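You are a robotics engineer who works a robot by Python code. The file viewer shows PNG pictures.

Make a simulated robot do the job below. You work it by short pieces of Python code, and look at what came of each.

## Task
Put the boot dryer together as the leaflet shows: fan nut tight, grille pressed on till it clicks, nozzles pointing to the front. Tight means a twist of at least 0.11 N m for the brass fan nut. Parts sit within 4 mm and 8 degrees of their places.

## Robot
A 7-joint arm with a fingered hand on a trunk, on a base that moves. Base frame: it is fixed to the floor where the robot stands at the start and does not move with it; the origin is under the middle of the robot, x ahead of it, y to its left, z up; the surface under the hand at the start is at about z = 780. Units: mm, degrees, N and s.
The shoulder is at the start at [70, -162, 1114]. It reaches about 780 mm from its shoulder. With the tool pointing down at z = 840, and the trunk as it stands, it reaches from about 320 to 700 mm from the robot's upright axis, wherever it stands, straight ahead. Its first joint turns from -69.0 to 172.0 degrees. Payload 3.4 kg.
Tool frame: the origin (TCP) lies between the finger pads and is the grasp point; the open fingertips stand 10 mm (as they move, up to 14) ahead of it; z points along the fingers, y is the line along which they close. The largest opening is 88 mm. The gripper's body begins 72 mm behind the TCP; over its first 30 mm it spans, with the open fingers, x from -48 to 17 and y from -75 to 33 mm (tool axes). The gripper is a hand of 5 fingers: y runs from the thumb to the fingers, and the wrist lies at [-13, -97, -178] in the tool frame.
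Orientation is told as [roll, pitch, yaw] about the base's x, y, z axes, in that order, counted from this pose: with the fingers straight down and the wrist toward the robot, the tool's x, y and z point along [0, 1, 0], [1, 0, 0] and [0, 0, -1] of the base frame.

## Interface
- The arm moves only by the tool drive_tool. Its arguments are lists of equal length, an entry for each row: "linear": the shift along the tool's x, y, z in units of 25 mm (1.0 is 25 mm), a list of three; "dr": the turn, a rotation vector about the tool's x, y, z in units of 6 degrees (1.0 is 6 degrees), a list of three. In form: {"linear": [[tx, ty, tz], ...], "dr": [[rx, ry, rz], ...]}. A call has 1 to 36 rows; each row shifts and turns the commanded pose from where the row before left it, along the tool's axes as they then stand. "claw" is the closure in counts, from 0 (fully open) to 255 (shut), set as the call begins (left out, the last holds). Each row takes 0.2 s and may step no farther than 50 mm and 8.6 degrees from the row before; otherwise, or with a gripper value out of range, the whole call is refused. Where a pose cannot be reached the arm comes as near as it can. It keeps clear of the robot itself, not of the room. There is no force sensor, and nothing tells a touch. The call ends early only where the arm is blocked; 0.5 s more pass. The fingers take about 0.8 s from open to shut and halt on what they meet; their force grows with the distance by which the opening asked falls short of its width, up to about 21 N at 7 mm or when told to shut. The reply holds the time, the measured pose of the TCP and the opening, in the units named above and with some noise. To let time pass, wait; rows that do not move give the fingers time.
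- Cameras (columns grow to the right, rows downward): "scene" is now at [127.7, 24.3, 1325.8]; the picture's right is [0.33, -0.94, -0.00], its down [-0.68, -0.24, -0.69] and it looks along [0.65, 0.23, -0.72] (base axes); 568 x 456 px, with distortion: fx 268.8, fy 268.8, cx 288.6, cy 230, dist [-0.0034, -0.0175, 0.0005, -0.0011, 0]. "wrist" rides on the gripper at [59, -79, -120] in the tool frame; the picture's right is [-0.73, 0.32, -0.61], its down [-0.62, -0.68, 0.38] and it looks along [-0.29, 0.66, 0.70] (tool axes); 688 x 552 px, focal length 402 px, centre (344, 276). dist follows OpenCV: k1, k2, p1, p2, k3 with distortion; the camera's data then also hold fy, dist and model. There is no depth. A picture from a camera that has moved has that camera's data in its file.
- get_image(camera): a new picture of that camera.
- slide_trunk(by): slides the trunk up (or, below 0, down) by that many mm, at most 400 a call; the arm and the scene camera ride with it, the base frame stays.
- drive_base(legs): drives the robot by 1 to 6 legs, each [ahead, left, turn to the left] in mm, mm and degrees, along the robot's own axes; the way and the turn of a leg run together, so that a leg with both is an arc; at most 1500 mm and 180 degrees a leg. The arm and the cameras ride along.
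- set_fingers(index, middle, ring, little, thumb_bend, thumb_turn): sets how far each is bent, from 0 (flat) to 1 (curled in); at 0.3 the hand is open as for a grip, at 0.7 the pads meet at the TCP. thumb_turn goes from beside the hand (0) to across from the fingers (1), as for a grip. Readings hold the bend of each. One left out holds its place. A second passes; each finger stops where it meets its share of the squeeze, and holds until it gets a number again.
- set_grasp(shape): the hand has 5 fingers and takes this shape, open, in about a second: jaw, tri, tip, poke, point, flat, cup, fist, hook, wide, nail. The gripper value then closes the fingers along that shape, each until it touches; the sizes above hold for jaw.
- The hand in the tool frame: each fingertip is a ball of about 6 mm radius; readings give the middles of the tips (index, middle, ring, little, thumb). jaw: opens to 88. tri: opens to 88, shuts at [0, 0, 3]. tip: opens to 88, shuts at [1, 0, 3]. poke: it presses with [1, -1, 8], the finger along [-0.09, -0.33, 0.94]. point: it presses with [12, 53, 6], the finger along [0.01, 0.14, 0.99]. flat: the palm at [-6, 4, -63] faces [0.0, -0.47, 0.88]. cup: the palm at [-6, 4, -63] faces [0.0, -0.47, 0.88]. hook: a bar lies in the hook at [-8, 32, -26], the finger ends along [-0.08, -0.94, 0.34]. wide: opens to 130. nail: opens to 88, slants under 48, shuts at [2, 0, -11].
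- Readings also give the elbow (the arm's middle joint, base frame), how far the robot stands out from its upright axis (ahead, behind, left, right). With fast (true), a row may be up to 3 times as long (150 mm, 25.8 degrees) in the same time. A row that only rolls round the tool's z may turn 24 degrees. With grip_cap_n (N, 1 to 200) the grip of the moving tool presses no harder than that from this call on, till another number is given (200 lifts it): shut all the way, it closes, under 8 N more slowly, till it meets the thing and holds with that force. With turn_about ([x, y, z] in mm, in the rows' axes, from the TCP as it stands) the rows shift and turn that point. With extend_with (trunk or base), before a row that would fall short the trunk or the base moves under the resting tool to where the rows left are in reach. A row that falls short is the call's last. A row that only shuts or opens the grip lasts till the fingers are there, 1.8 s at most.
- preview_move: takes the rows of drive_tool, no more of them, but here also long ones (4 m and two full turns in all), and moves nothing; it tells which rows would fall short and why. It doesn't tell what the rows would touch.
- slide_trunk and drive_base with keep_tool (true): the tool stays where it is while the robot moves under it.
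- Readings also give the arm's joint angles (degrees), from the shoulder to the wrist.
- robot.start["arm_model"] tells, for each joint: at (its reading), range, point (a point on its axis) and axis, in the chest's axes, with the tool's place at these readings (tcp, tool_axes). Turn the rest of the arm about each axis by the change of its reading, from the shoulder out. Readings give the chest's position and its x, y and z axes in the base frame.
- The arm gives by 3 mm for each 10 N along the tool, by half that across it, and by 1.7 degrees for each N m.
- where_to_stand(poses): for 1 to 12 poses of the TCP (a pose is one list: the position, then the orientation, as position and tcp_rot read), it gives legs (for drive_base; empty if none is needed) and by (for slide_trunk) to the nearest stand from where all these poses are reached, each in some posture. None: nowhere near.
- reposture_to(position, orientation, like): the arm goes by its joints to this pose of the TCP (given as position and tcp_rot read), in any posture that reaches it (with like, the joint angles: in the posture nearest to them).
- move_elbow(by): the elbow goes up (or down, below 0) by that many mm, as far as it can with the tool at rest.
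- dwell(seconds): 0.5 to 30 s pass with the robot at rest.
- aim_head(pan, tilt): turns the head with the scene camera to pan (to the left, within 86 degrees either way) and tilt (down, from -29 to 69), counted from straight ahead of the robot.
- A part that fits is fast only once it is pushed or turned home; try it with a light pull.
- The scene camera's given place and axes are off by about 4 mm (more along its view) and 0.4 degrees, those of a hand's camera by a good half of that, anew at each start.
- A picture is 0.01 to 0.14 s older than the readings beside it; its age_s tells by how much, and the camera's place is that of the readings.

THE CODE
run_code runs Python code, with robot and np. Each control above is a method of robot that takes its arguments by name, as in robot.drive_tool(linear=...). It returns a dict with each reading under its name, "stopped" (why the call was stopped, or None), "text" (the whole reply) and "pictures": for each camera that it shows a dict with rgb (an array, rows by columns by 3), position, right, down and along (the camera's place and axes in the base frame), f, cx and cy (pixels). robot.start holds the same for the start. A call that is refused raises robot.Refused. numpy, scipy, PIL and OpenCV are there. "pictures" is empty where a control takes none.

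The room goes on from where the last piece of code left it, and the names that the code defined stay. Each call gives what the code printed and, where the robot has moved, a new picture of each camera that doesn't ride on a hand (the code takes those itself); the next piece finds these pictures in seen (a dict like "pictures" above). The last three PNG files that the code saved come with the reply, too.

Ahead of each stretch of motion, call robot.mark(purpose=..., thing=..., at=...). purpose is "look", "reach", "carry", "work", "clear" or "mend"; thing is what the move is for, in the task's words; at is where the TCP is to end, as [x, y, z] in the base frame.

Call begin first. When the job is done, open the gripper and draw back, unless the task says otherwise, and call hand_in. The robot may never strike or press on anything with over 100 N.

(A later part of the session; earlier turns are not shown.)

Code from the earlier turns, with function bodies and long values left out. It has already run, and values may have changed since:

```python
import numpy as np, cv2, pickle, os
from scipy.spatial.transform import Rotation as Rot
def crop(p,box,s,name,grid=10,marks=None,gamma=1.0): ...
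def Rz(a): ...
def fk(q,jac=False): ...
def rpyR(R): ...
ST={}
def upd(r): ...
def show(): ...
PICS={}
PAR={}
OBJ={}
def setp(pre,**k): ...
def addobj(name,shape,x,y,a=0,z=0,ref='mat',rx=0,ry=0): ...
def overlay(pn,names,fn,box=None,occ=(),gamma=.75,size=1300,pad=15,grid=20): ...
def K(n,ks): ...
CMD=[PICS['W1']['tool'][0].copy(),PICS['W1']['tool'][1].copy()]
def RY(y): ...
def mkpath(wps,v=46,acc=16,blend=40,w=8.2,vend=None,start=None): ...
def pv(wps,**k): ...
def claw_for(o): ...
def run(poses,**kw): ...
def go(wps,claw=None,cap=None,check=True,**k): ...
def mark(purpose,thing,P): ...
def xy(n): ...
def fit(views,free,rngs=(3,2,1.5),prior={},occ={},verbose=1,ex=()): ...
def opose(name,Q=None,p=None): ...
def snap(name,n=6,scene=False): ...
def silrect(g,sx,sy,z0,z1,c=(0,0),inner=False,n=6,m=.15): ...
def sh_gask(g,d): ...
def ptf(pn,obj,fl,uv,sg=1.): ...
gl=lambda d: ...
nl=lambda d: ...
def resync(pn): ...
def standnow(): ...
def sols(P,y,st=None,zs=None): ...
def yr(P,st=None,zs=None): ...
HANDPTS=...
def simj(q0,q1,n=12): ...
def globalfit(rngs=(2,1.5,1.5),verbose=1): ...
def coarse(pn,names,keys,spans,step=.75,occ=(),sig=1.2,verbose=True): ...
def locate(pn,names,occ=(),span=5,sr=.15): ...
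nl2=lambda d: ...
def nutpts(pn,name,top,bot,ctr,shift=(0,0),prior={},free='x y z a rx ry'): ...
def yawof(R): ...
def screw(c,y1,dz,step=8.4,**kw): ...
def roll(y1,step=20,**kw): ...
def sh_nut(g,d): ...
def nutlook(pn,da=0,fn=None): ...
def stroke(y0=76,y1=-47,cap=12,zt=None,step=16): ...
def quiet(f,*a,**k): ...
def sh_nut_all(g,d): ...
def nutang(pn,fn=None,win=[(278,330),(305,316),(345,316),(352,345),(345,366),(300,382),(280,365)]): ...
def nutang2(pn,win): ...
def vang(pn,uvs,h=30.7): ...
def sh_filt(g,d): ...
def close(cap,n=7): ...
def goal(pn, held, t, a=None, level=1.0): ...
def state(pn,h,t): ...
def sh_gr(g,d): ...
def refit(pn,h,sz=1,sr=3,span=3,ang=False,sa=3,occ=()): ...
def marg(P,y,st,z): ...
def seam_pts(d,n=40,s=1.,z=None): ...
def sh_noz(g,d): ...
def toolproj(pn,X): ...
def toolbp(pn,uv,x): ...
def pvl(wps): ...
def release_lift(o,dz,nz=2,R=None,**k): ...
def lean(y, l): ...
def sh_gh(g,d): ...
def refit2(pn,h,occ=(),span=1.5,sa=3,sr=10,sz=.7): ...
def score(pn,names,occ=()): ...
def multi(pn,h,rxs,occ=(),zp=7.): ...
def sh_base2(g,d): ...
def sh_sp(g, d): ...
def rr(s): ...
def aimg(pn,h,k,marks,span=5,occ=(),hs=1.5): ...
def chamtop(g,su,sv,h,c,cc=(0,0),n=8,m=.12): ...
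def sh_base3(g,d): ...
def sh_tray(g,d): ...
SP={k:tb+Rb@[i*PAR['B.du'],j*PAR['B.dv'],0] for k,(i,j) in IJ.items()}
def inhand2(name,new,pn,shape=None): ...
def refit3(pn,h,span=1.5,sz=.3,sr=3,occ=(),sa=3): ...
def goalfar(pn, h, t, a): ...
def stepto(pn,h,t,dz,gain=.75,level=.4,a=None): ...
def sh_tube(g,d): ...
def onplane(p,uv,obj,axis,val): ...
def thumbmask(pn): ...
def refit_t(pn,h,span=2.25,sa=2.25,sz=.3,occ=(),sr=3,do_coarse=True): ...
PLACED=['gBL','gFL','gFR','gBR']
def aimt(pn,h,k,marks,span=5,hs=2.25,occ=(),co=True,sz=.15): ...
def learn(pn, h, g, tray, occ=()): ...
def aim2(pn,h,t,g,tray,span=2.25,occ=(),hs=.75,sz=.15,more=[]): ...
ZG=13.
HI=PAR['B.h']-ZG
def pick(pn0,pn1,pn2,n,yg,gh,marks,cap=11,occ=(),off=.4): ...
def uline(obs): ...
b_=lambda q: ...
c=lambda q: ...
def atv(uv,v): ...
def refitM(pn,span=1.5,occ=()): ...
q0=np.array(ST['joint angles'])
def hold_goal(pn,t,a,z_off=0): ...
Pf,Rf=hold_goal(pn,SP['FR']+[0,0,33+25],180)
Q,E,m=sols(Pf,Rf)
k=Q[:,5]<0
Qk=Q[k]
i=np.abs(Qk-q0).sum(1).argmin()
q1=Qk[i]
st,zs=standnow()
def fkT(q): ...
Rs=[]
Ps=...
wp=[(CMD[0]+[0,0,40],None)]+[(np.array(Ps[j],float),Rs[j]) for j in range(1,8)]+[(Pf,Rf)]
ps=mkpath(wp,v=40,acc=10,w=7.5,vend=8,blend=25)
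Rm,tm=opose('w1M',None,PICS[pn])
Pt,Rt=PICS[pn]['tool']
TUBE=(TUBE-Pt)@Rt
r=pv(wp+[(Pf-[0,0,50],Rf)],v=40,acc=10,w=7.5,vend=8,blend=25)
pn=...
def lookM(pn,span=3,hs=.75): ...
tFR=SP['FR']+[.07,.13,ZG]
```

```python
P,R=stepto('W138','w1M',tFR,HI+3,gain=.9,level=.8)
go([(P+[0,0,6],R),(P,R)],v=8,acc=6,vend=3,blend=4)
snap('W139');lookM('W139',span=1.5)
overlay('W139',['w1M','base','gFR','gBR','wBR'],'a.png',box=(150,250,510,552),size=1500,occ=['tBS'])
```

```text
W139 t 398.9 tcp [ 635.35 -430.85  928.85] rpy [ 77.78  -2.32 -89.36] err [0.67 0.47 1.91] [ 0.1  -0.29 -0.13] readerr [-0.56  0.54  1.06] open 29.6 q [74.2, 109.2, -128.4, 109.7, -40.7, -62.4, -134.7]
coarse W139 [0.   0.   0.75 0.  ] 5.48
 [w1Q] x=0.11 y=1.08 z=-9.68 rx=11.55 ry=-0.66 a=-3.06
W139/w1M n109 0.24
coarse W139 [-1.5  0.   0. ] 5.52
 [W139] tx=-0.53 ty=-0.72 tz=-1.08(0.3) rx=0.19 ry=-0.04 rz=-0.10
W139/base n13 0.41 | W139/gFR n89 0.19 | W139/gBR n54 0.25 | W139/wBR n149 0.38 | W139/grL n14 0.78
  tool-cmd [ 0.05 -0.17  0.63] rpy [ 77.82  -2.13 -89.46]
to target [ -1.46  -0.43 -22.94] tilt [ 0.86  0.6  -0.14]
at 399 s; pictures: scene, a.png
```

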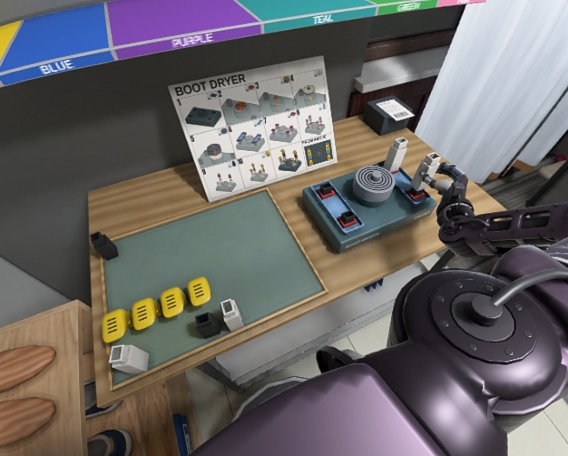

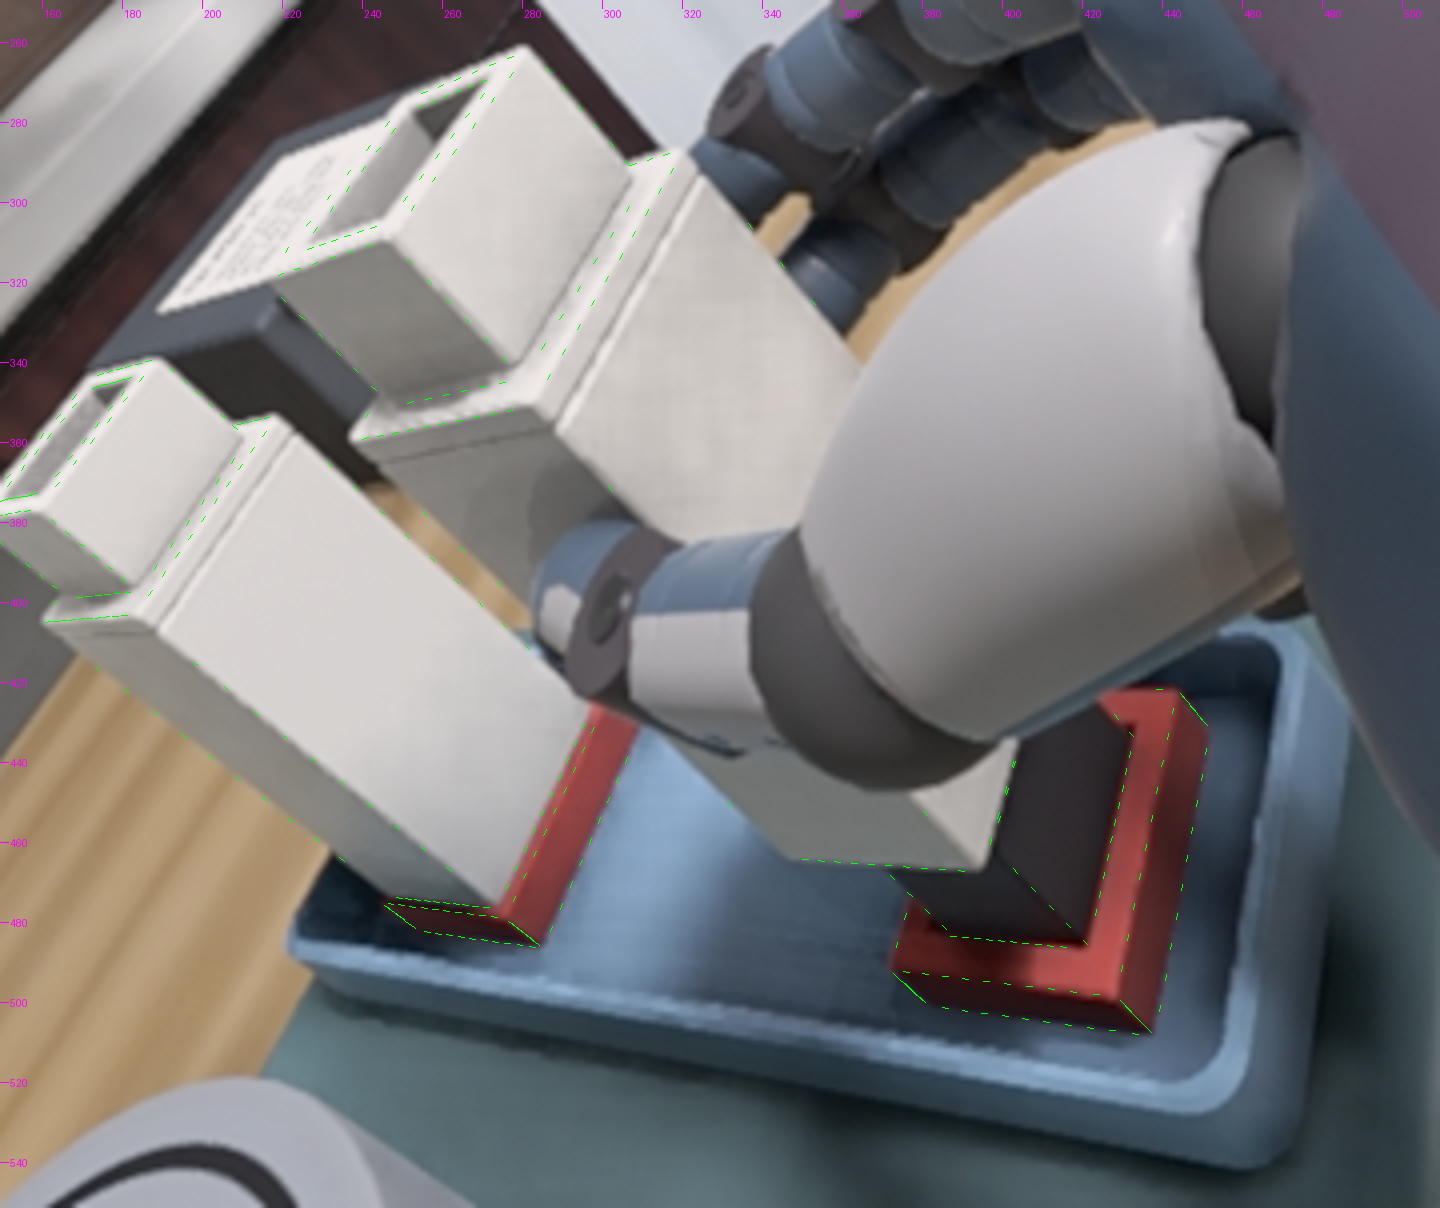

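```python
fit({'W138':['w1M'],'W139':['w1M']},K('w1Q','x y z rx ry a'),rngs=(2,1.5),prior={'w1Q.x':(.15,.25)})
R,t0=opose('w1M',None,PICS['W139']);print('to target',tFR-t0,'tilt',Rot.from_matrix(R@Rz(180)).as_euler('xyz',degrees=True))
P,R=stepto('W139','w1M',tFR,HI-2.5,gain=.9,level=.5)
z0=CMD[0][2]
run([(np.r_[P[:2],z0-.3],R),(np.r_[P[:2],z0-1],R)]+[(np.r_[P[:2],z],R) for z in np.linspace(z0-2.2,P[2],4)])
snap('W140');lookM('W140',span=1.5)
overlay('W140',['w1M','base','gFR','gBR','wBR'],'a.png',box=(200,250,510,552),size=1500,occ=['tBS'])
```

```text
[w1Q] x=0.10 y=1.08 z=-9.63 rx=11.52 ry=-0.76 a=-3.06
W138/w1M n111 0.26 | W139/w1M n106 0.24
to target [ -1.39  -0.43 -22.95] tilt [ 0.85  0.62 -0.24]
W140 t 400.3 tcp [ 632.22 -430.07  922.37] rpy [ 77.95  -2.88 -89.3 ] err [-0.91  1.26  0.96] [-0.04 -0.15 -0.25] readerr [0.65 1.65 0.69] open 29.6 q [74.2, 108.0, -130.3, 108.9, -41.7, -64.4, -133.2]
coarse W140 [0.   0.   0.75 0.  ] 5.69
 [w1Q] x=0.09 y=1.16 z=-9.63 rx=12.04 ry=-0.38 a=-3.07
W140/w1M n106 0.20
coarse W140 [ 0.75 -1.5  -1.5 ] 5.54
 [W140] tx=0.06 ty=-1.35 tz=-0.62(0.3) rx=0.20 ry=-0.07 rz=-0.15
W140/base n5 0.72 | W140/gFR n83 0.28 | W140/gBR n52 0.17 | W140/wBR n143 0.36 | W140/grL n16 0.75
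  tool-cmd [-0.95 -0.1   0.2 ] rpy [ 78.02  -2.69 -89.45]
to target [  0.47  -0.03 -17.08] tilt [ 0.35 -0.08  0.17]
at 400 s; pictures: scene, a.png
```

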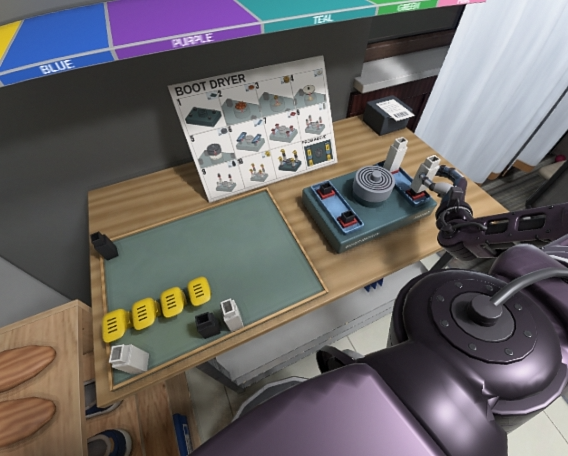

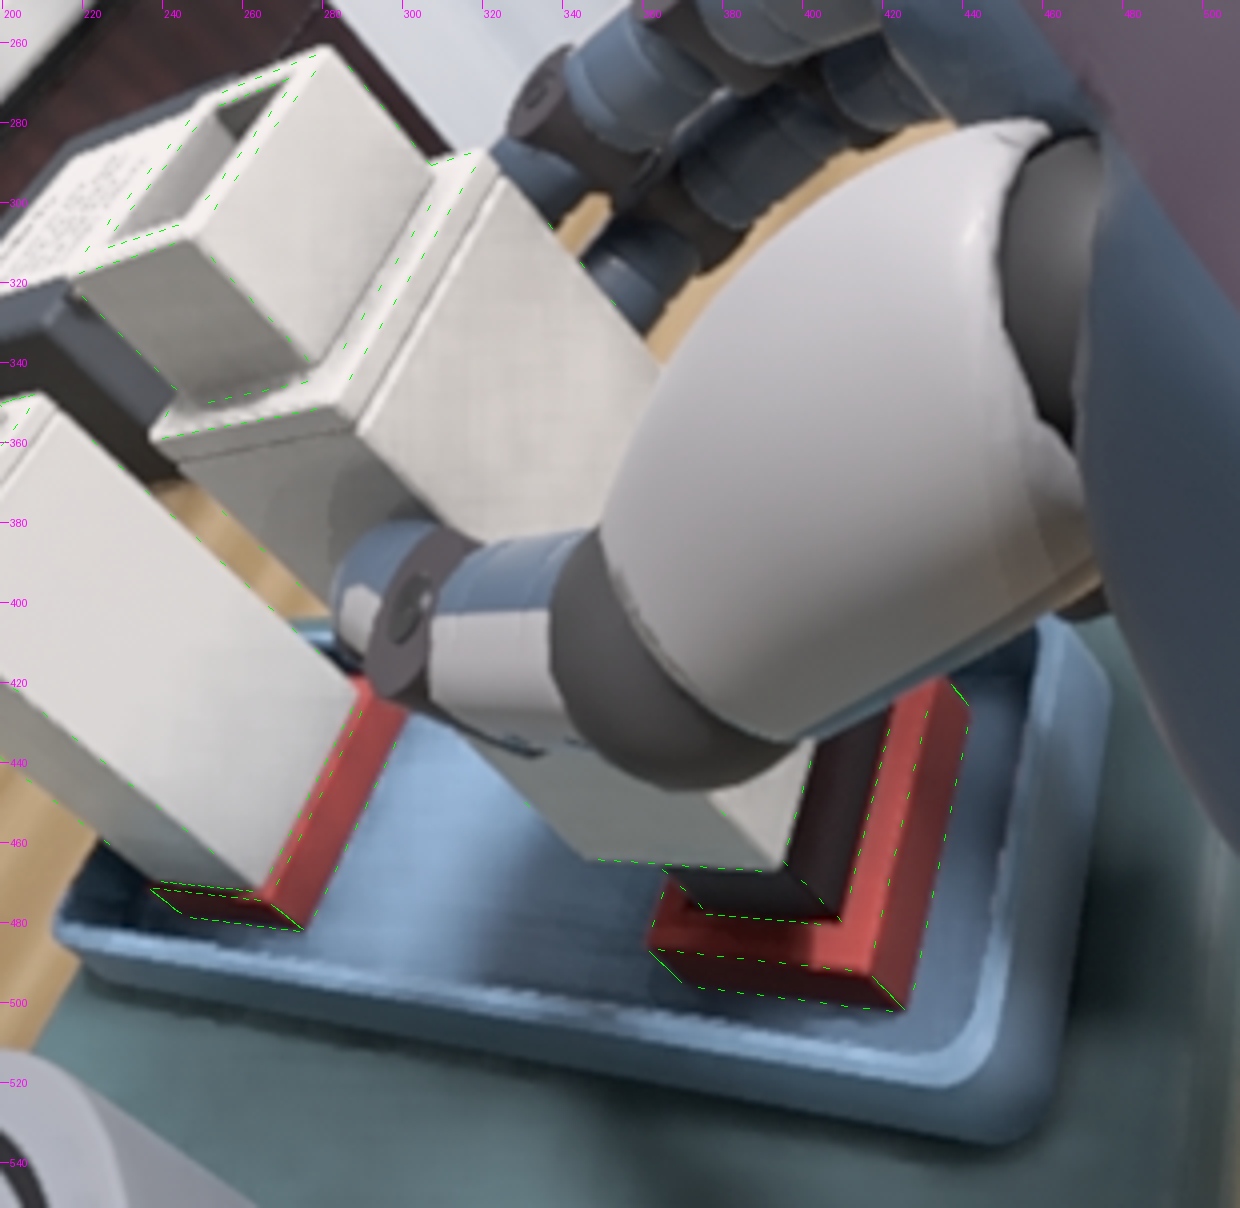

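```python
P=CMD[0]+[.3,0,-18.6]
r=pv([(P,None)],v=6,acc=4,vend=2)
if 'every row' in r['text']:
    go([(P,None)],v=6,acc=4,vend=2)
    snap('W141');lookM('W141',span=1.5)
    overlay('W141',['w1M','base','gFR','gBR','wBR'],'a.png',box=(120,250,510,552),size=1500,occ=['tBS'])
```

```text
6 rows: every row is in reach
fingertips at the last pose, as now bent (base frame): [[725.0, -292.0, 911.0], [722.0, -292.0, 896.0], [658.0, -283.0, 894.0], [652.0, -284.0, 885.0], [712.0, -253.0, 902.0]]
W141 t 401.7 tcp [ 633.92 -429.78  905.08] rpy [ 78.09  -2.91 -89.33] err [0.49 1.54 2.27] [-0.07 -0.29 -0.27] readerr [-1.04  1.87  0.79] open 29.6 q [72.6, 103.4, -133.8, 105.6, -41.9, -68.2, -128.4]
coarse W141 [ 0.75  0.   -0.75  0.  ] 5.64
 [w1Q] x=0.11 y=1.54 z=-9.71 rx=12.57 ry=0.31(0.3) a=-2.76
W141/w1M n112 0.21
coarse W141 [-0.75 -1.5  -0.75] 5.43
 [W141] tx=-0.95 ty=-1.05 tz=0.34(0.3) rx=0.10 ry=0.17 rz=-0.18
W141/gFR n44 0.32 | W141/gBR n58 0.25 | W141/wBR n149 0.31 | W141/grL n33 0.67
  tool-cmd [-0.96  0.29  2.14] rpy [ 77.92  -2.81 -89.5 ]
to target [-0.35 -0.05 -0.77] tilt [-0.02 -0.47  0.83]
at 402 s; pictures: scene, a.png
```

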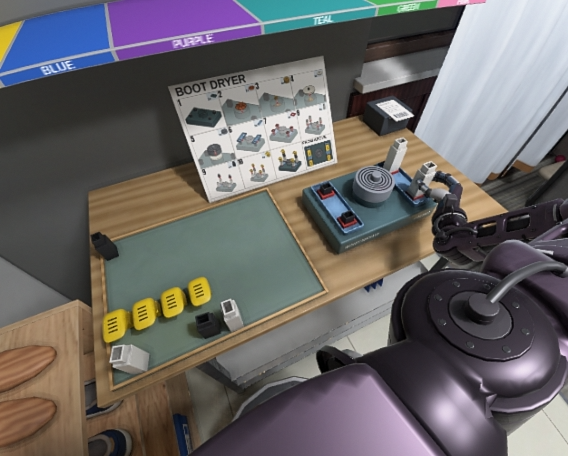

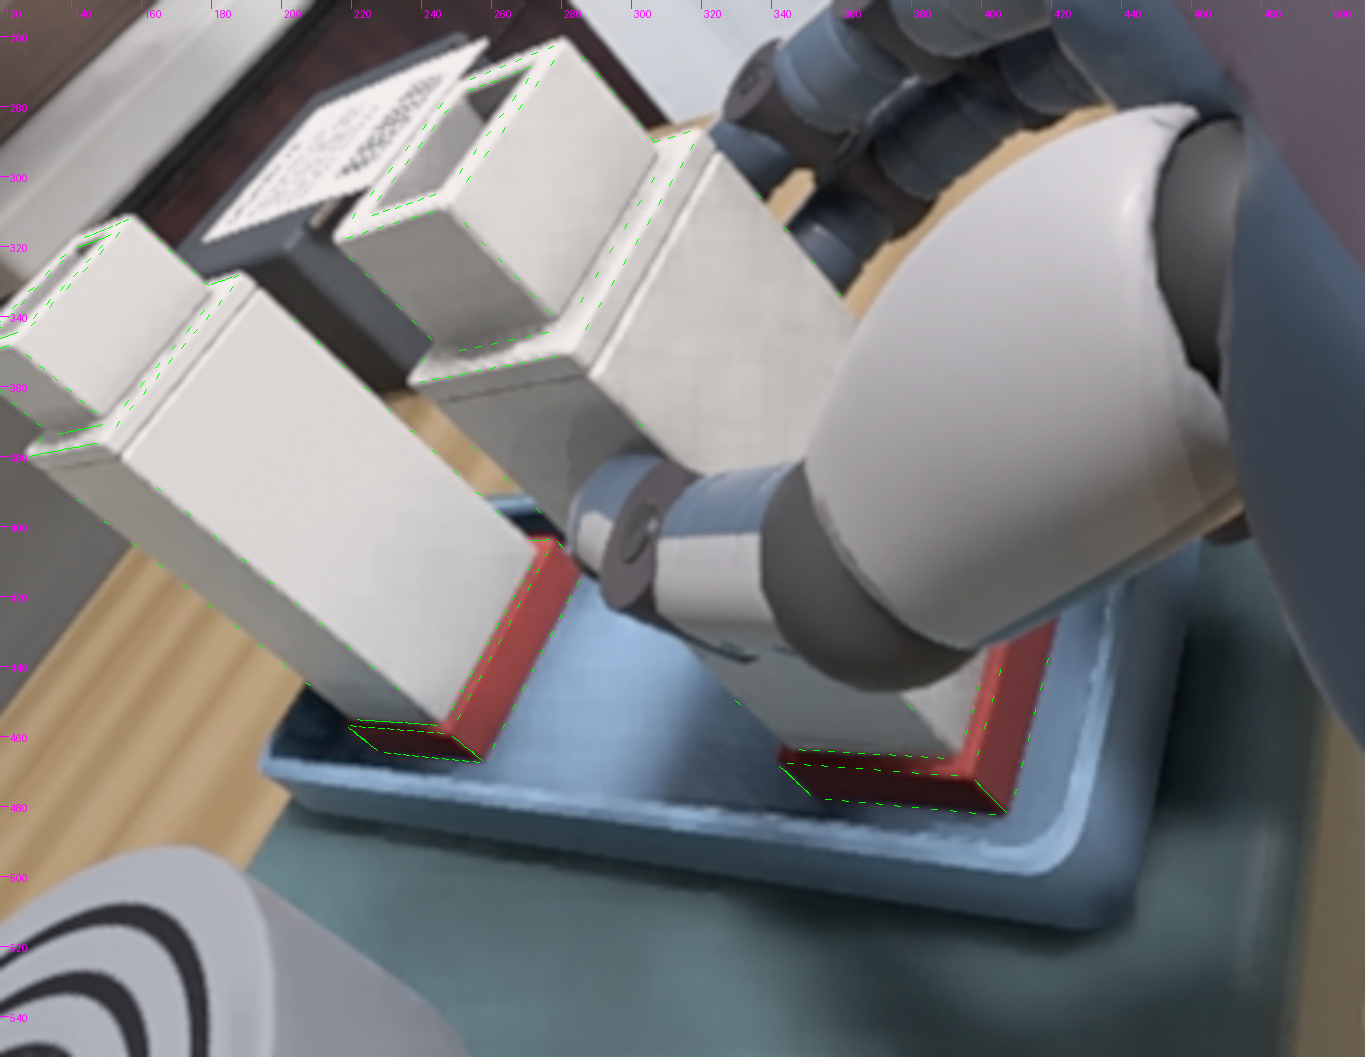

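```python
addobj('wFR','Wt',0,0,0,0,ref='base');print(OBJ['wBR'],[round(PAR[k],2) for k in K('wBR','x y z a rx ry')])
setp('wFR',x=-PAR['B.du'],y=-PAR['B.dv'],z=ZG);PLACED.append('wFR')
print(toolbp('W132',np.array([(317,293),(328,274),(336,260),(345,255),(362,240),(376,225),(400,218),(427,207)],float),9))
crop(PICS['W132'],(290,180,480,340),6,'a.png',grid=10,gamma=.7)
resync('W141')
q0=np.array(ST['joint angles']);a2=PAR['w2.a'];Pw=xy('w2')+[0,0,66+45]
Q,E,m=sols(Pw,a2);k=Q[:,5]<0;print(Q[k].round(),m[k].round())
print(xy('w2'),xy('k1'),xy('w3'))
```

```text
{'shape': 'Wt', 'ref': 'base'} [51.6, -104.35, 13.0, 0.21, 0.34, 0.17]
[[  9.    29.9   12.73]
 [  9.    41.79  11.21]
 [  9.    51.2   10.14]
 [  9.    49.93   2.34]
 [  9.    53.57  -8.46]
 [  9.    59.32 -15.76]
 [  9.    49.51 -34.35]
 [  9.    43.24 -50.44]]
[[  56.   57.  -72.  141.   66.  -59.    6.]
 [  48.   56.  -64.  141.   66.  -64.    4.]
 [  42.   54.  -56.  141.   66.  -68.    2.]
 [  36.   51.  -49.  141.   66.  -73.   -1.]
 [  31.   48.  -43.  141.   66.  -77.   -3.]
 [ 115.   44. -144.  141.   40.  -22.   47.]
 [ 111.   47. -138.  141.   47.  -25.   38.]
 [ 107.   50. -132.  141.   53.  -29.   31.]
 [ 101.   53. -126.  141.   57.  -33.   26.]
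 [  95.   55. -118.  141.   60.  -37.   21.]
 [  88.   57. -110.  141.   62.  -41.   17.]
 [  80.   58. -101.  141.   63.  -46.   14.]
 [  72.   59.  -91.  141.   65.  -50.   11.]
 [  64.   58.  -81.  141.   65.  -55.    8.]] [3. 3. 3. 3. 3. 3. 3. 3. 3. 3. 3. 3. 3. 3.]
[545.33 103.64 786.64] [551.12 153.65 786.64] [546.54 295.39 786.64]
at 402 s; pictures: a.png
```

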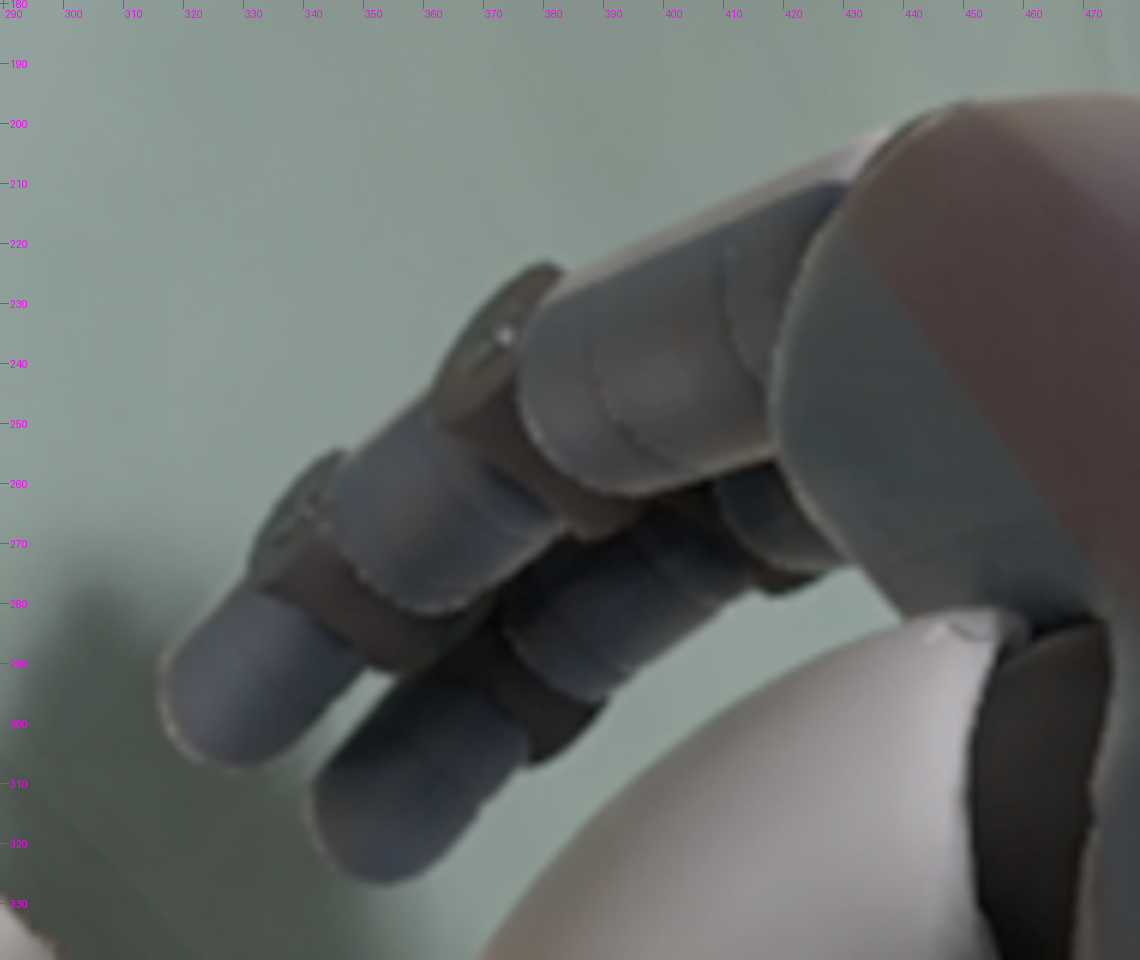

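```python
print(toolbp('W132',np.array([(329,294.)]),7.3),toolbp('W132',np.array([(339,266.)]),15),toolbp('W132',np.array([(373,236.)]),17.5))
print(toolbp('W132',np.array([(331,277.),(346,255)]),15),toolbp('W132',np.array([(362,246.),(381,224)]),17.5))
for zt in (1153,1200):
  for y in (a2,a2-10,a2-20,a2+10):
    print(zt,y,[round(marg(xy('w2')+[0,0,h],y,st,zt)) for h in (66,110,150,200)])
```

```text
[[ 7.3  26.06  3.26]] [[ 15.    27.68 -12.37]] [[ 17.5   27.55 -35.87]]
[[ 15.    22.58  -9.83]
 [ 15.    33.52 -13.95]] [[ 17.5   25.41 -30.65]
 [ 17.5   33.14 -38.  ]]
1153 85.60506668842392 [7, 3, 0, 0]
1153 75.60506668842392 [3, 0, 0, 0]
1153 65.60506668842392 [0, 0, 0, 0]
1153 95.60506668842392 [10, 6, 4, 4]
1200 85.60506668842392 [13, 7, 3, 0]
1200 75.60506668842392 [9, 4, 0, 0]
1200 65.60506668842392 [7, 0, 0, 0]
1200 95.60506668842392 [16, 11, 7, 4]
at 402 s; pictures: none, as the robot has not moved
```

```python
st,zs=standnow();print(st,zs)
mz=PAR['mat.z']
J={'w2':[(xy('w2')+[0,0,h],85.6) for h in(62,108)],'w3':[(xy('w3')+[0,0,h],73.9) for h in(62,108)],
'BLw':[(SP['BL']+[0,0,h],0) for h in(73,125)],'FLw':[(SP['FL']+[0,0,h],0) for h in(73,125)],
'k1_85':[(xy('k1')+[0,0,h],85) for h in(42,90)],'k1_-5':[(xy('k1')+[0,0,h],-5) for h in(42,90)],
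'k2_5':[(xy('k2')+[0,0,h],4.4) for h in(42,90)],'k2_94':[(xy('k2')+[0,0,h],94.4) for h in(42,90)],'k2_-86':[(xy('k2')+[0,0,h],-85.6) for h in(42,90)]}
for k in('BL','BR'):
    for y in(0,90,-90):J['%sk%d'%(k,y)]=[(SP[k]+[0,0,h],y) for h in(127,175)]
for n in('n1','n4'):J[n]=[(xy(n)+[-22,0,h],0) for h in(50,90)]
for k in('FL','FR'):J[k+'n']=[(SP[k]+[-22,0,h],0) for h in(135,185)]
for k in('BL','BR'):J[k+'n']=[(SP[k]+[-22,0,h],0) for h in(189,240)]
def tab(st,zl):
    for n,L in J.items():print('%-7s'%n,'  '.join('%2d/%2d'%tuple(marg(P,y,st,z) for P,y in L) for z in zl))
tab(st,(1100,1153,1200,1250,1300))
print();tab((st[0]-70,st[1],st[2]),(1100,1153,1200,1250,1300))
```

```text
(np.float64(222.06274791724195), np.float64(97.59434403408564), 11.299999999999999) 1156.3
w2       2/ 0   7/ 3  13/ 7  20/13  30/21
w3      22/20  26/22  31/26  33/32  36/33
BLw     21/15  31/21  39/30  44/39  50/44
FLw     13/14  15/13  18/15  23/18   0/23
k1_85    8/ 5  13/ 8  19/13  28/20  37/28
k1_-5    3/ 0   0/ 2   0/ 0   0/ 0   0/ 0
k2_5    12/14   7/12   0/ 7   0/ 0   0/ 0
k2_94    0/ 0   0/ 0   0/ 0   0/ 0   0/ 0
k2_-86   0/ 0   0/ 0   0/ 0   0/ 0   0/ 0
BLk0    15/31  21/16  30/21  39/30  43/39
BLk90    0/ 0   3/ 0   7/ 3  10/ 7  10/10
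BLk-90   0/ 0   0/ 0   0/ 0   0/ 0   3/ 0
BRk0    27/11  33/27  38/33  43/38  44/43
BRk90    0/ 0   0/ 0   0/ 0   0/ 0   0/ 0
BRk-90   0/ 0   2/ 0   5/ 2  12/ 6  19/12
n1       8/ 8   5/ 7   4/ 5   4/ 4   6/ 4
n4       9/10   8/ 8   8/ 8   8/ 8   8/ 8
FLn     10/13   9/10  10/ 9  13/10  18/13
FRn     29/26  32/29  34/32  37/34  31/37
BLn     30/27  30/30  29/30  30/29   0/30
BRn     29/22  34/30  37/34  42/37  40/42

w2      18/16  22/18  27/22  34/27  43/35
w3      34/33  38/35  38/38  39/38  37/39
BLw     31/22  36/31  41/35  48/41  53/48
FLw     27/27  28/27  31/28  36/31  43/36
k1_85   23/20  27/23  33/27  41/34  50/41
k1_-5    9/11   6/ 8   4/ 6   4/ 4   5/ 4
k2_5     0/ 0   0/ 0   0/ 0   0/ 0   0/ 0
k2_94    0/ 0   0/ 0   0/ 0   0/ 0   0/ 0
k2_-86   0/ 0   0/ 0   0/ 0   0/ 0   0/ 0
BLk0    22/17  31/22  35/31  40/35  48/41
BLk90    0/ 0   0/ 0   0/ 0   0/ 0   0/ 0
BLk-90   0/ 0   0/ 0   0/ 0   3/ 0   8/ 3
BRk0    22/16  28/23  26/28   0/26   0/ 0
BRk90    0/ 0   0/ 0   0/ 0   0/ 0   0/ 0
BRk-90   5/ 2  10/ 5  13/10   0/14   0/ 0
n1      13/15  12/13  12/12  13/12  15/13
n4      13/14  12/13  12/12  12/13  13/13
FLn     23/26  22/23  23/22  26/23  11/26
FRn     35/31  39/36  45/39  42/45  23/42
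BLn     15/10  20/15  25/20  34/25  39/34
BRn     15/ 9  22/15  28/21  34/27  36/34
at 402 s; pictures: none, as the robot has not moved
```

```python
J={}
for l in(-15,15,25):
    J['k1_-5 %d'%l]=[(xy('k1')+[0,0,h],lean(-5,l)) for h in(42,90)]
for l in(15,25):
    J['k1_85 %d'%l]=[(xy('k1')+[0,0,h],lean(85,l)) for h in(42,90)]
    J['BL90 %d'%l]=[(SP['BL']+[0,0,h],lean(90,l)) for h in(127,175)]
    J['BR90 %d'%l]=[(SP['BR']+[0,0,h],lean(90,l)) for h in(127,175)]
for l in(15,25,35):
    J['k2_94 %d'%l]=[(xy('k2')+[0,0,h],lean(94.4,l)) for h in(42,90)]
    J['BR0 %d'%l]=[(SP['BR']+[0,0,h],lean(0,l)) for h in(127,175)]
    J['BL0 %d'%l]=[(SP['BL']+[0,0,h],lean(0,l)) for h in(127,175)]
for l in(-15,-25):
    J['k2_4 %d'%l]=[(xy('k2')+[0,0,h],lean(4.4,l)) for h in(42,90)]
    J['BR-90 %d'%l]=[(SP['BR']+[0,0,h],lean(-90,l)) for h in(127,175)]
    J['BL-90 %d'%l]=[(SP['BL']+[0,0,h],lean(-90,l)) for h in(127,175)]
def tab(st,zl):
    for n,L in J.items():print('%-10s'%n,'  '.join('%2d/%2d'%tuple(marg(P,y,st,z) for P,y in L) for z in zl))
tab(st,(1100,1153,1200,1250))
```

```text
k1_-5 -15   0/ 0   0/ 0   0/ 0   0/ 0
k1_-5 15    7/ 9   6/ 7   2/ 6   0/ 2
k1_-5 25    4/ 6   2/ 3   0/ 2   0/ 0
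k1_85 15    0/ 0   6/ 0  13/ 6  21/13
BL90 15     7/ 3  14/ 8  19/13  23/19
BR90 15     0/ 0   0/ 0   0/ 0   0/ 0
k1_85 25    0/ 0   3/ 0  10/ 2  19/10
BL90 25    12/ 7  20/12  27/20  30/27
BR90 25     0/ 0   0/ 0   0/ 0   0/ 0
k2_94 15   17/20   0/16   0/ 0   0/ 0
BR0 15     39/36  44/40  46/44  51/46
BL0 15      9/ 5  13/ 9  21/13  24/21
k2_94 25   26/27  22/25  13/22   0/12
BR0 25     39/35  43/39  44/43  37/44
BL0 25      5/ 0   8/ 5  11/ 8  16/11
k2_94 35   30/31  27/30  23/27   0/22
BR0 35     38/34  38/38  39/38  42/39
BL0 35      0/ 0   2/ 0   6/ 2   8/ 6
k2_4 -15   23/24  20/23  15/20   0/15
BR-90 -15   0/ 0   4/ 0  11/ 4  18/11
BL-90 -15   0/ 0   0/ 0   0/ 0   0/ 0
k2_4 -25   29/30  26/28  22/26   0/21
BR-90 -25  16/19  17/16   0/17  24/ 0
BL-90 -25   0/ 0   0/ 0   0/ 0   0/ 0
at 402 s; pictures: none, as the robot has not moved
```

```python
r=pv([(CMD[0]+[-20,0,9],None)],v=12,acc=8)
if 'every row' in r['text']:
    mark('clear','white tube',CMD[0]+[-20,0,54])
    release_lift(42,[-20,0,9],nz=2,v=12,acc=8)
    z0=ST['position'][2];upd(robot.slide_trunk(by=45));CMD[0]=CMD[0]+[0,0,45]
    snap('W142');pn='W142';show()
    locate(pn,['gFR','gBR','wBR','tBS'],occ=['wFR'],span=3);resync(pn)
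    fit({pn:['wFR']},K('wFR','x y a rx ry'),rngs=(2.5,1.5),prior={'wFR.x':(-51.8,.5),'wFR.y':(-104.7,.5)})
    overlay(pn,['wFR','gFR','gBR','wBR'],'a.png',box=(100,200,560,552),size=1300,occ=['tBS'])
```

```text
3 rows: every row is in reach
fingertips at the last pose, as now bent (base frame): [[705.0, -297.0, 920.0], [702.0, -297.0, 905.0], [639.0, -288.0, 903.0], [633.0, -289.0, 894.0], [693.0, -257.0, 911.0]]
W142 t 404.8 tcp [ 611.63 -430.5   957.48] rpy [ 78.01  -2.88 -89.32] err [-0.84  0.53 -1.48] [-0.03 -0.21 -0.26] readerr [-0.39  0.46 -2.46] open 41.8 q [66.3, 107.2, -129.0, 109.4, -43.7, -68.6, -127.6]
t 404.8 posT [ 612.08 -430.57  956.5 ] rpyT [ 78.   -3.  -89.4] open 41.8 
 q [66.3, 107.2, -129.0, 109.4, -43.7, -68.6, -127.6] elbT [ 312.32 -356.79 1206.9 ] chestT [ 222.85   96.58 1196.5 ] hd 11.299999999999999
coarse W142 [ 0.  -1.5 -1.5] 5.62
 [W142] tx=0.76 ty=-1.86(0.3) tz=-1.31(0.4) rx=0.20 ry=-0.03 rz=-0.14
W142/gFR n65 0.27 | W142/gBR n54 0.32 | W142/wBR n149 0.35 | W142/tBS n31 0.41
  tool-cmd [-0.23 -1.31 -3.01] rpy [ 78.04  -2.68 -89.46]
 [wFR] x=-51.12 y=-105.00 a=0.80 rx=0.35 ry=0.08
W142/wFR n76 0.26
at 405 s; pictures: scene, a.png
```

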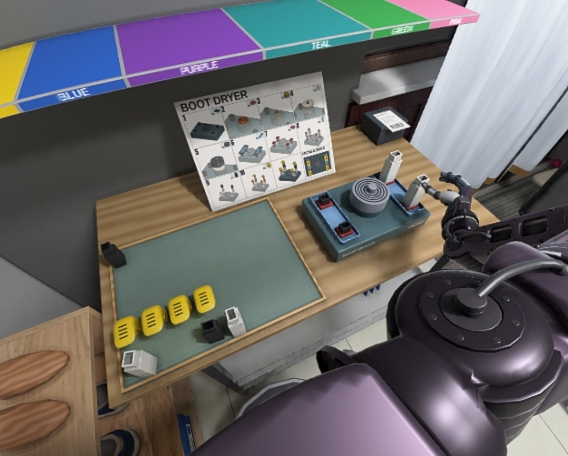

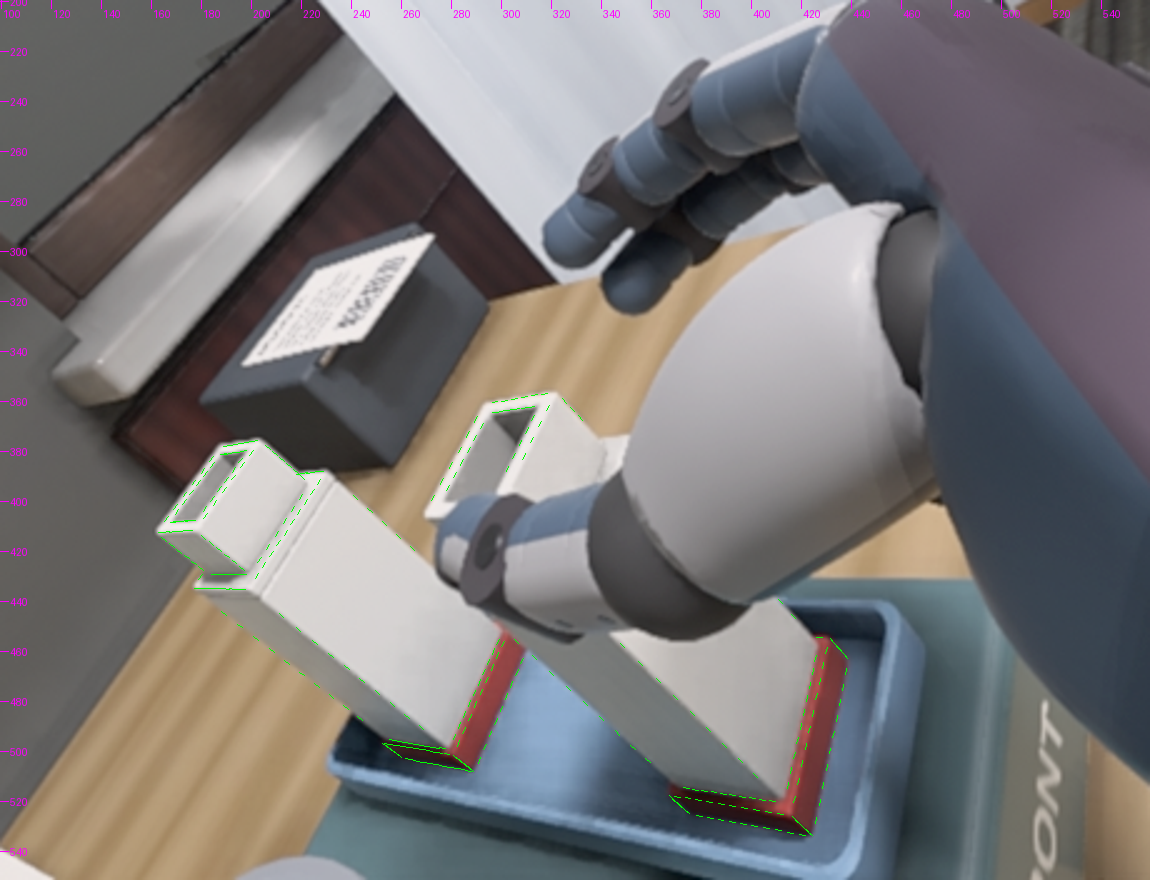

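```python
def jpath(P1,R1,q0=None,n=8):
    q0=np.array(ST['joint angles']) if q0 is None else q0
    Q,E,m=sols(P1,R1);k=(Q[:,5]<0);k&=m>=m[k].max()*.6;Qk=Q[k];i=np.abs(Qk-q0).sum(1).argmin();q1=Qk[i];print('q1',q1.round(),m[k][i].round(),E[k][i].round())
    st,zs=standnow();out=[]
    for f in np.linspace(0,1,n+1):
        P,R=fk(q0*(1-f)+q1*f);out.append((Rz(st[2])@P+[st[0],st[1],zs],Rz(st[2])@R))
    return out
def lowpts(ps,held=None,every=1):
    for P,R in ps[::every]:
        H=P+HANDPTS@R.T;j=H[:,2].argmin();s=''
        if held is not None:
            Tb=P+held@R.T;s=Tb[Tb[:,2].argmin()].round()
        print(P.round(),'hand low',H[j].round(),'maxu',H[:,0].max().round(),s)
a2=PAR['w2.a'];Pw=xy('w2')+[0,0,108]
jp=jpath(Pw,RY(a2))
for P,R in jp:print(P.round(),R[:,2].round(2),R[:,0].round(2),rpyR(R))
```

```text
q1 [  71.   57. -101.  137.   55.  -43.   13.] 7.0 [ 547. -250. 1131.]
[ 612. -429.  959.] [ 0.98  0.   -0.21] [0.21 0.06 0.98] [ 78.09  -3.18 -89.1 ]
[ 650. -391.  940.] [ 1.   -0.01 -0.06] [ 0.04 -0.41  0.91] [ 86.51  23.91 -92.27]
[ 678. -342.  916.] [ 0.99 -0.12  0.02] [-0.1  -0.77  0.63] [ 91.74  51.17 -95.51]
[ 695. -283.  891.] [ 0.97 -0.26 -0.03] [-0.25 -0.94  0.22] [  83.02   77.45 -111.86]
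[ 699. -211.  869.] [ 0.91 -0.37 -0.2 ] [-0.4  -0.9  -0.19] [-43.49  74.29 113.33]
[ 686. -131.  853.] [ 0.8  -0.39 -0.45] [-0.59 -0.67 -0.45] [-45.01  50.31 101.35]
[654. -46. 851.] [ 0.62 -0.32 -0.72] [-0.78 -0.37 -0.5 ] [-34.87  28.6   97.18]
[606.  35. 864.] [ 0.34 -0.17 -0.92] [-0.94 -0.1  -0.33] [-19.69  11.1   92.33]
[545. 104. 895.] [ 0.  0. -1.] [-1.    0.08 -0.  ] [-0.  -0.  85.6]
at 405 s; pictures: none, as the robot has not moved
```

```python
Ps=[(622,-415,992),(650,-345,1005),(678,-275,1000),(692,-195,988),(684,-112,968),(655,-30,945),(606,45,918)]
wp=[(np.array(Ps[j],float),jp[j+1][1]) for j in range(7)]+[(Pw,a2)]
kw=dict(v=46,acc=16,w=8.2,vend=10,blend=30)
ps=mkpath(wp,**kw);lowpts(ps,every=2)
r=pv(wp+[(Pw-[0,0,46],a2)],**kw)
if 'every row' in r['text']:
    mark('reach','white tube',xy('w2')+[0,0,62])
    go(wp,claw=claw_for(38),**kw);snap('W143');pn='W143'
    locate(pn,['w2','k1','n1','n2','n3','w3'],span=4)
    overlay(pn,['w2','k1','n1','n2','n3','w3'],'a.png',box=(0,0,688,552))
```

```text
[ 613. -431.  958.] hand low [ 545. -468.  924.] maxu 623.0 
[ 617. -424.  974.] hand low [ 551. -450.  929.] maxu 626.0 
[ 624. -410.  992.] hand low [ 561. -420.  937.] maxu 634.0 
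[ 639. -372. 1000.] hand low [ 580. -362.  941.] maxu 650.0 
[ 655. -332. 1004.] hand low [ 600. -303.  947.] maxu 666.0 
[ 671. -292. 1001.] hand low [ 620. -245.  953.] maxu 682.0 
[ 683. -248.  996.] hand low [ 637. -185.  962.] maxu 693.0 
[ 691. -200.  989.] hand low [ 624. -188.  958.] maxu 701.0 
[ 688. -150.  977.] hand low [ 690. -149.  954.] maxu 698.0 
[ 680. -100.  965.] hand low [680. -93. 942.] maxu 689.0 
[661. -48. 950.] hand low [660. -37. 930.] maxu 670.0 
[635.   1. 934.] hand low [632.  17. 916.] maxu 643.0 
[602.  48. 917.] hand low [598.  67. 903.] maxu 627.0 
[566.  83. 903.] hand low [562. 104. 892.] maxu 608.0 
[548. 101. 896.] hand low [544. 122. 886.] maxu 597.0 
31 rows: every row is in reach
fingertips at the last pose, as now bent (base frame): [[497.0, 254.0, 843.0], [510.0, 256.0, 845.0], [529.0, 226.0, 895.0], [538.0, 226.0, 900.0], [512.0, 200.0, 846.0]]
W143 t 411.6 tcp [547.9  103.59 894.35] rpy [-0.4  -0.07 85.39] err [ 2.57 -0.05 -0.3 ] [ 0.04 -0.41 -0.22] readerr [ 1.46  0.37 -1.54] open 38.2 q [68.5, 56.5, -98.1, 136.9, 54.4, -45.3, 12.7]
coarse W143 [-0.25  1.25 -1.75] 4.87
 [W143] tx=0.08 ty=1.36 tz=-0.36 rx=-0.05 ry=0.12 rz=0.04
W143/w2 n120 0.39 | W143/k1 n71 0.36 | W143/w3 n120 0.21
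  tool-cmd [ 2.35  1.26 -0.85] rpy [-0.29 -0.02 85.42]
at 412 s; pictures: scene, a.png
```

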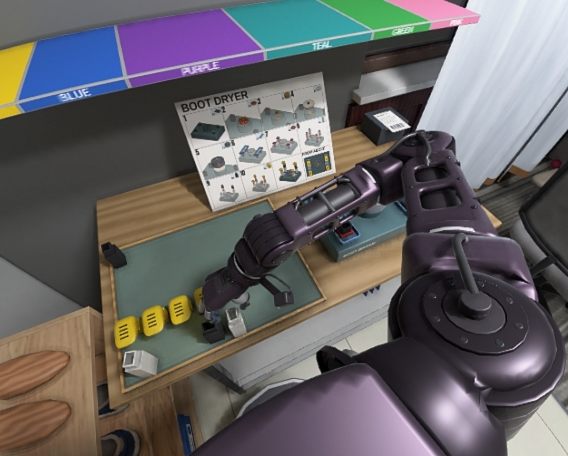

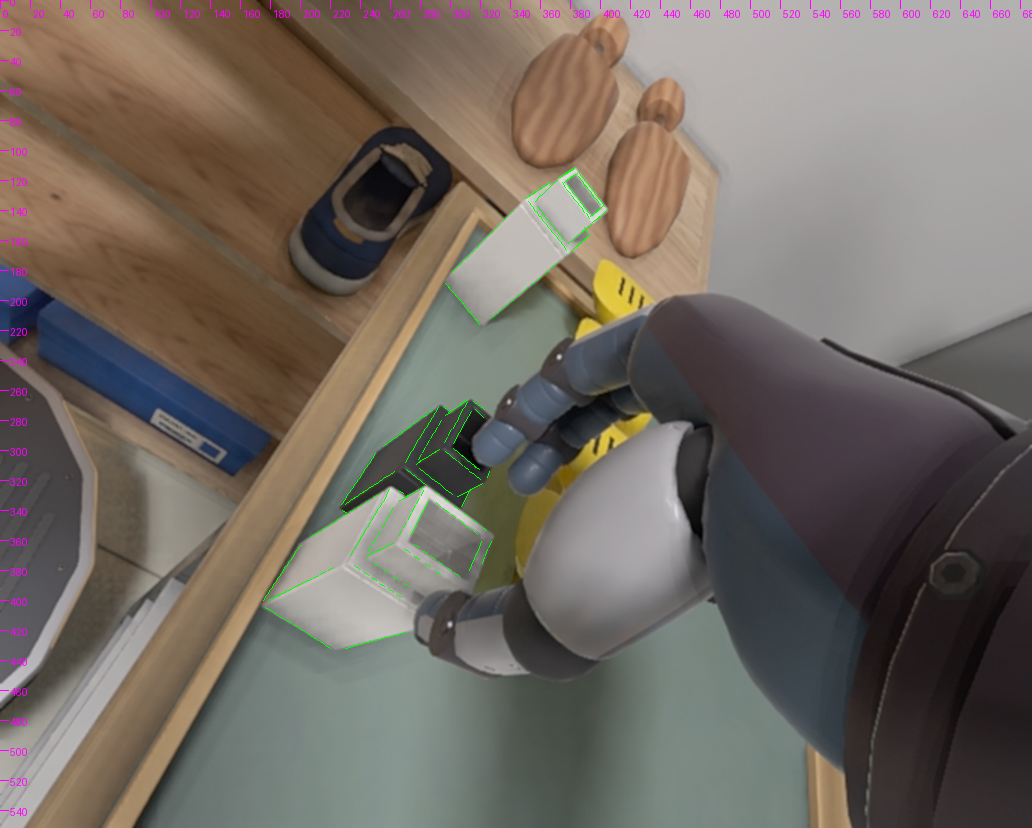

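```python
pick('W143','W144','W145','w2',a2,62,['k1','w3'],cap=9,off=0)
overlay('W145',['w2H','k1'],'a.png',box=(150,180,480,480))
ok=20<ST['opening']<27
if ok:
    mark('carry','white tube',SP['BL']+[0,0,ZG+62])
    go([(CMD[0]+[0,0,14],None)],v=6,acc=3.5,vend=6)
    snap('W146');thumbmask('W146');refit_t('W146','w2H',span=1.5,sa=1.5)
    overlay('W146',['w2H','k1'],'b.png',box=(150,180,480,480))
```

```text
W144 t 413.1 tcp [544.83 102.29 849.32] rpy [-0.39  0.01 85.5 ] err [-0.5  -1.35  0.68] [-0.04 -0.39 -0.1 ] readerr [-1.02  1.17 -0.34] open 38.1 q [61.8, 55.1, -99.9, 132.0, 47.5, -41.2, 11.8]
coarse W144 [0.75 1.5  0.  ] 4.32
 [W144] tx=0.44 ty=1.69 tz=0.16 rx=-0.01 ry=0.11 rz=0.03
W144/w2 n88 0.34 | W144/k1 n25 0.50 | W144/w3 n127 0.22
  tool-cmd [-0.33  0.35  0.69] rpy [-0.29  0.04 85.54]
off [-0.33  0.35  0.69]
closed 23.1 [[6.6, 16.2, 3.1], [-8.0, 15.6, 3.0], [0.3, -19.3, 1.9]]
W145 t 415.2 tcp [544.83 102.23 848.98] rpy [-0.38  0.03 85.49] err [-0.17 -1.76 -0.35] [-0.06 -0.38 -0.12] readerr [-0.72  0.72 -1.34] open 23.1 q [61.7, 55.1, -99.9, 132.0, 47.4, -41.2, 11.8]
w2H [ -0.28  -0.04 -62.69   0.29  -0.04   0.07]
 [w2H] x=-0.43 y=-1.38 z=-62.74(0.3) rx=-0.41 ry=-0.75 a=-0.28
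W145/w2H n90 0.26
W146 t 416.5 tcp [544.59 102.27 863.7 ] rpy [-0.39 -0.04 85.52] err [-0.41 -1.72  0.37] [ 0.01 -0.4  -0.09] readerr [-0.61 -0.12 -0.64] open 23.1 q [63.5, 55.8, -99.1, 133.9, 49.5, -42.7, 12.0]
 [w2H] x=-0.51 y=-1.38 z=-62.72(0.3) rx=-0.41 ry=-0.70 a=-0.13
W146/w2H n93 0.25
at 417 s; pictures: scene, a.png, b.png
```

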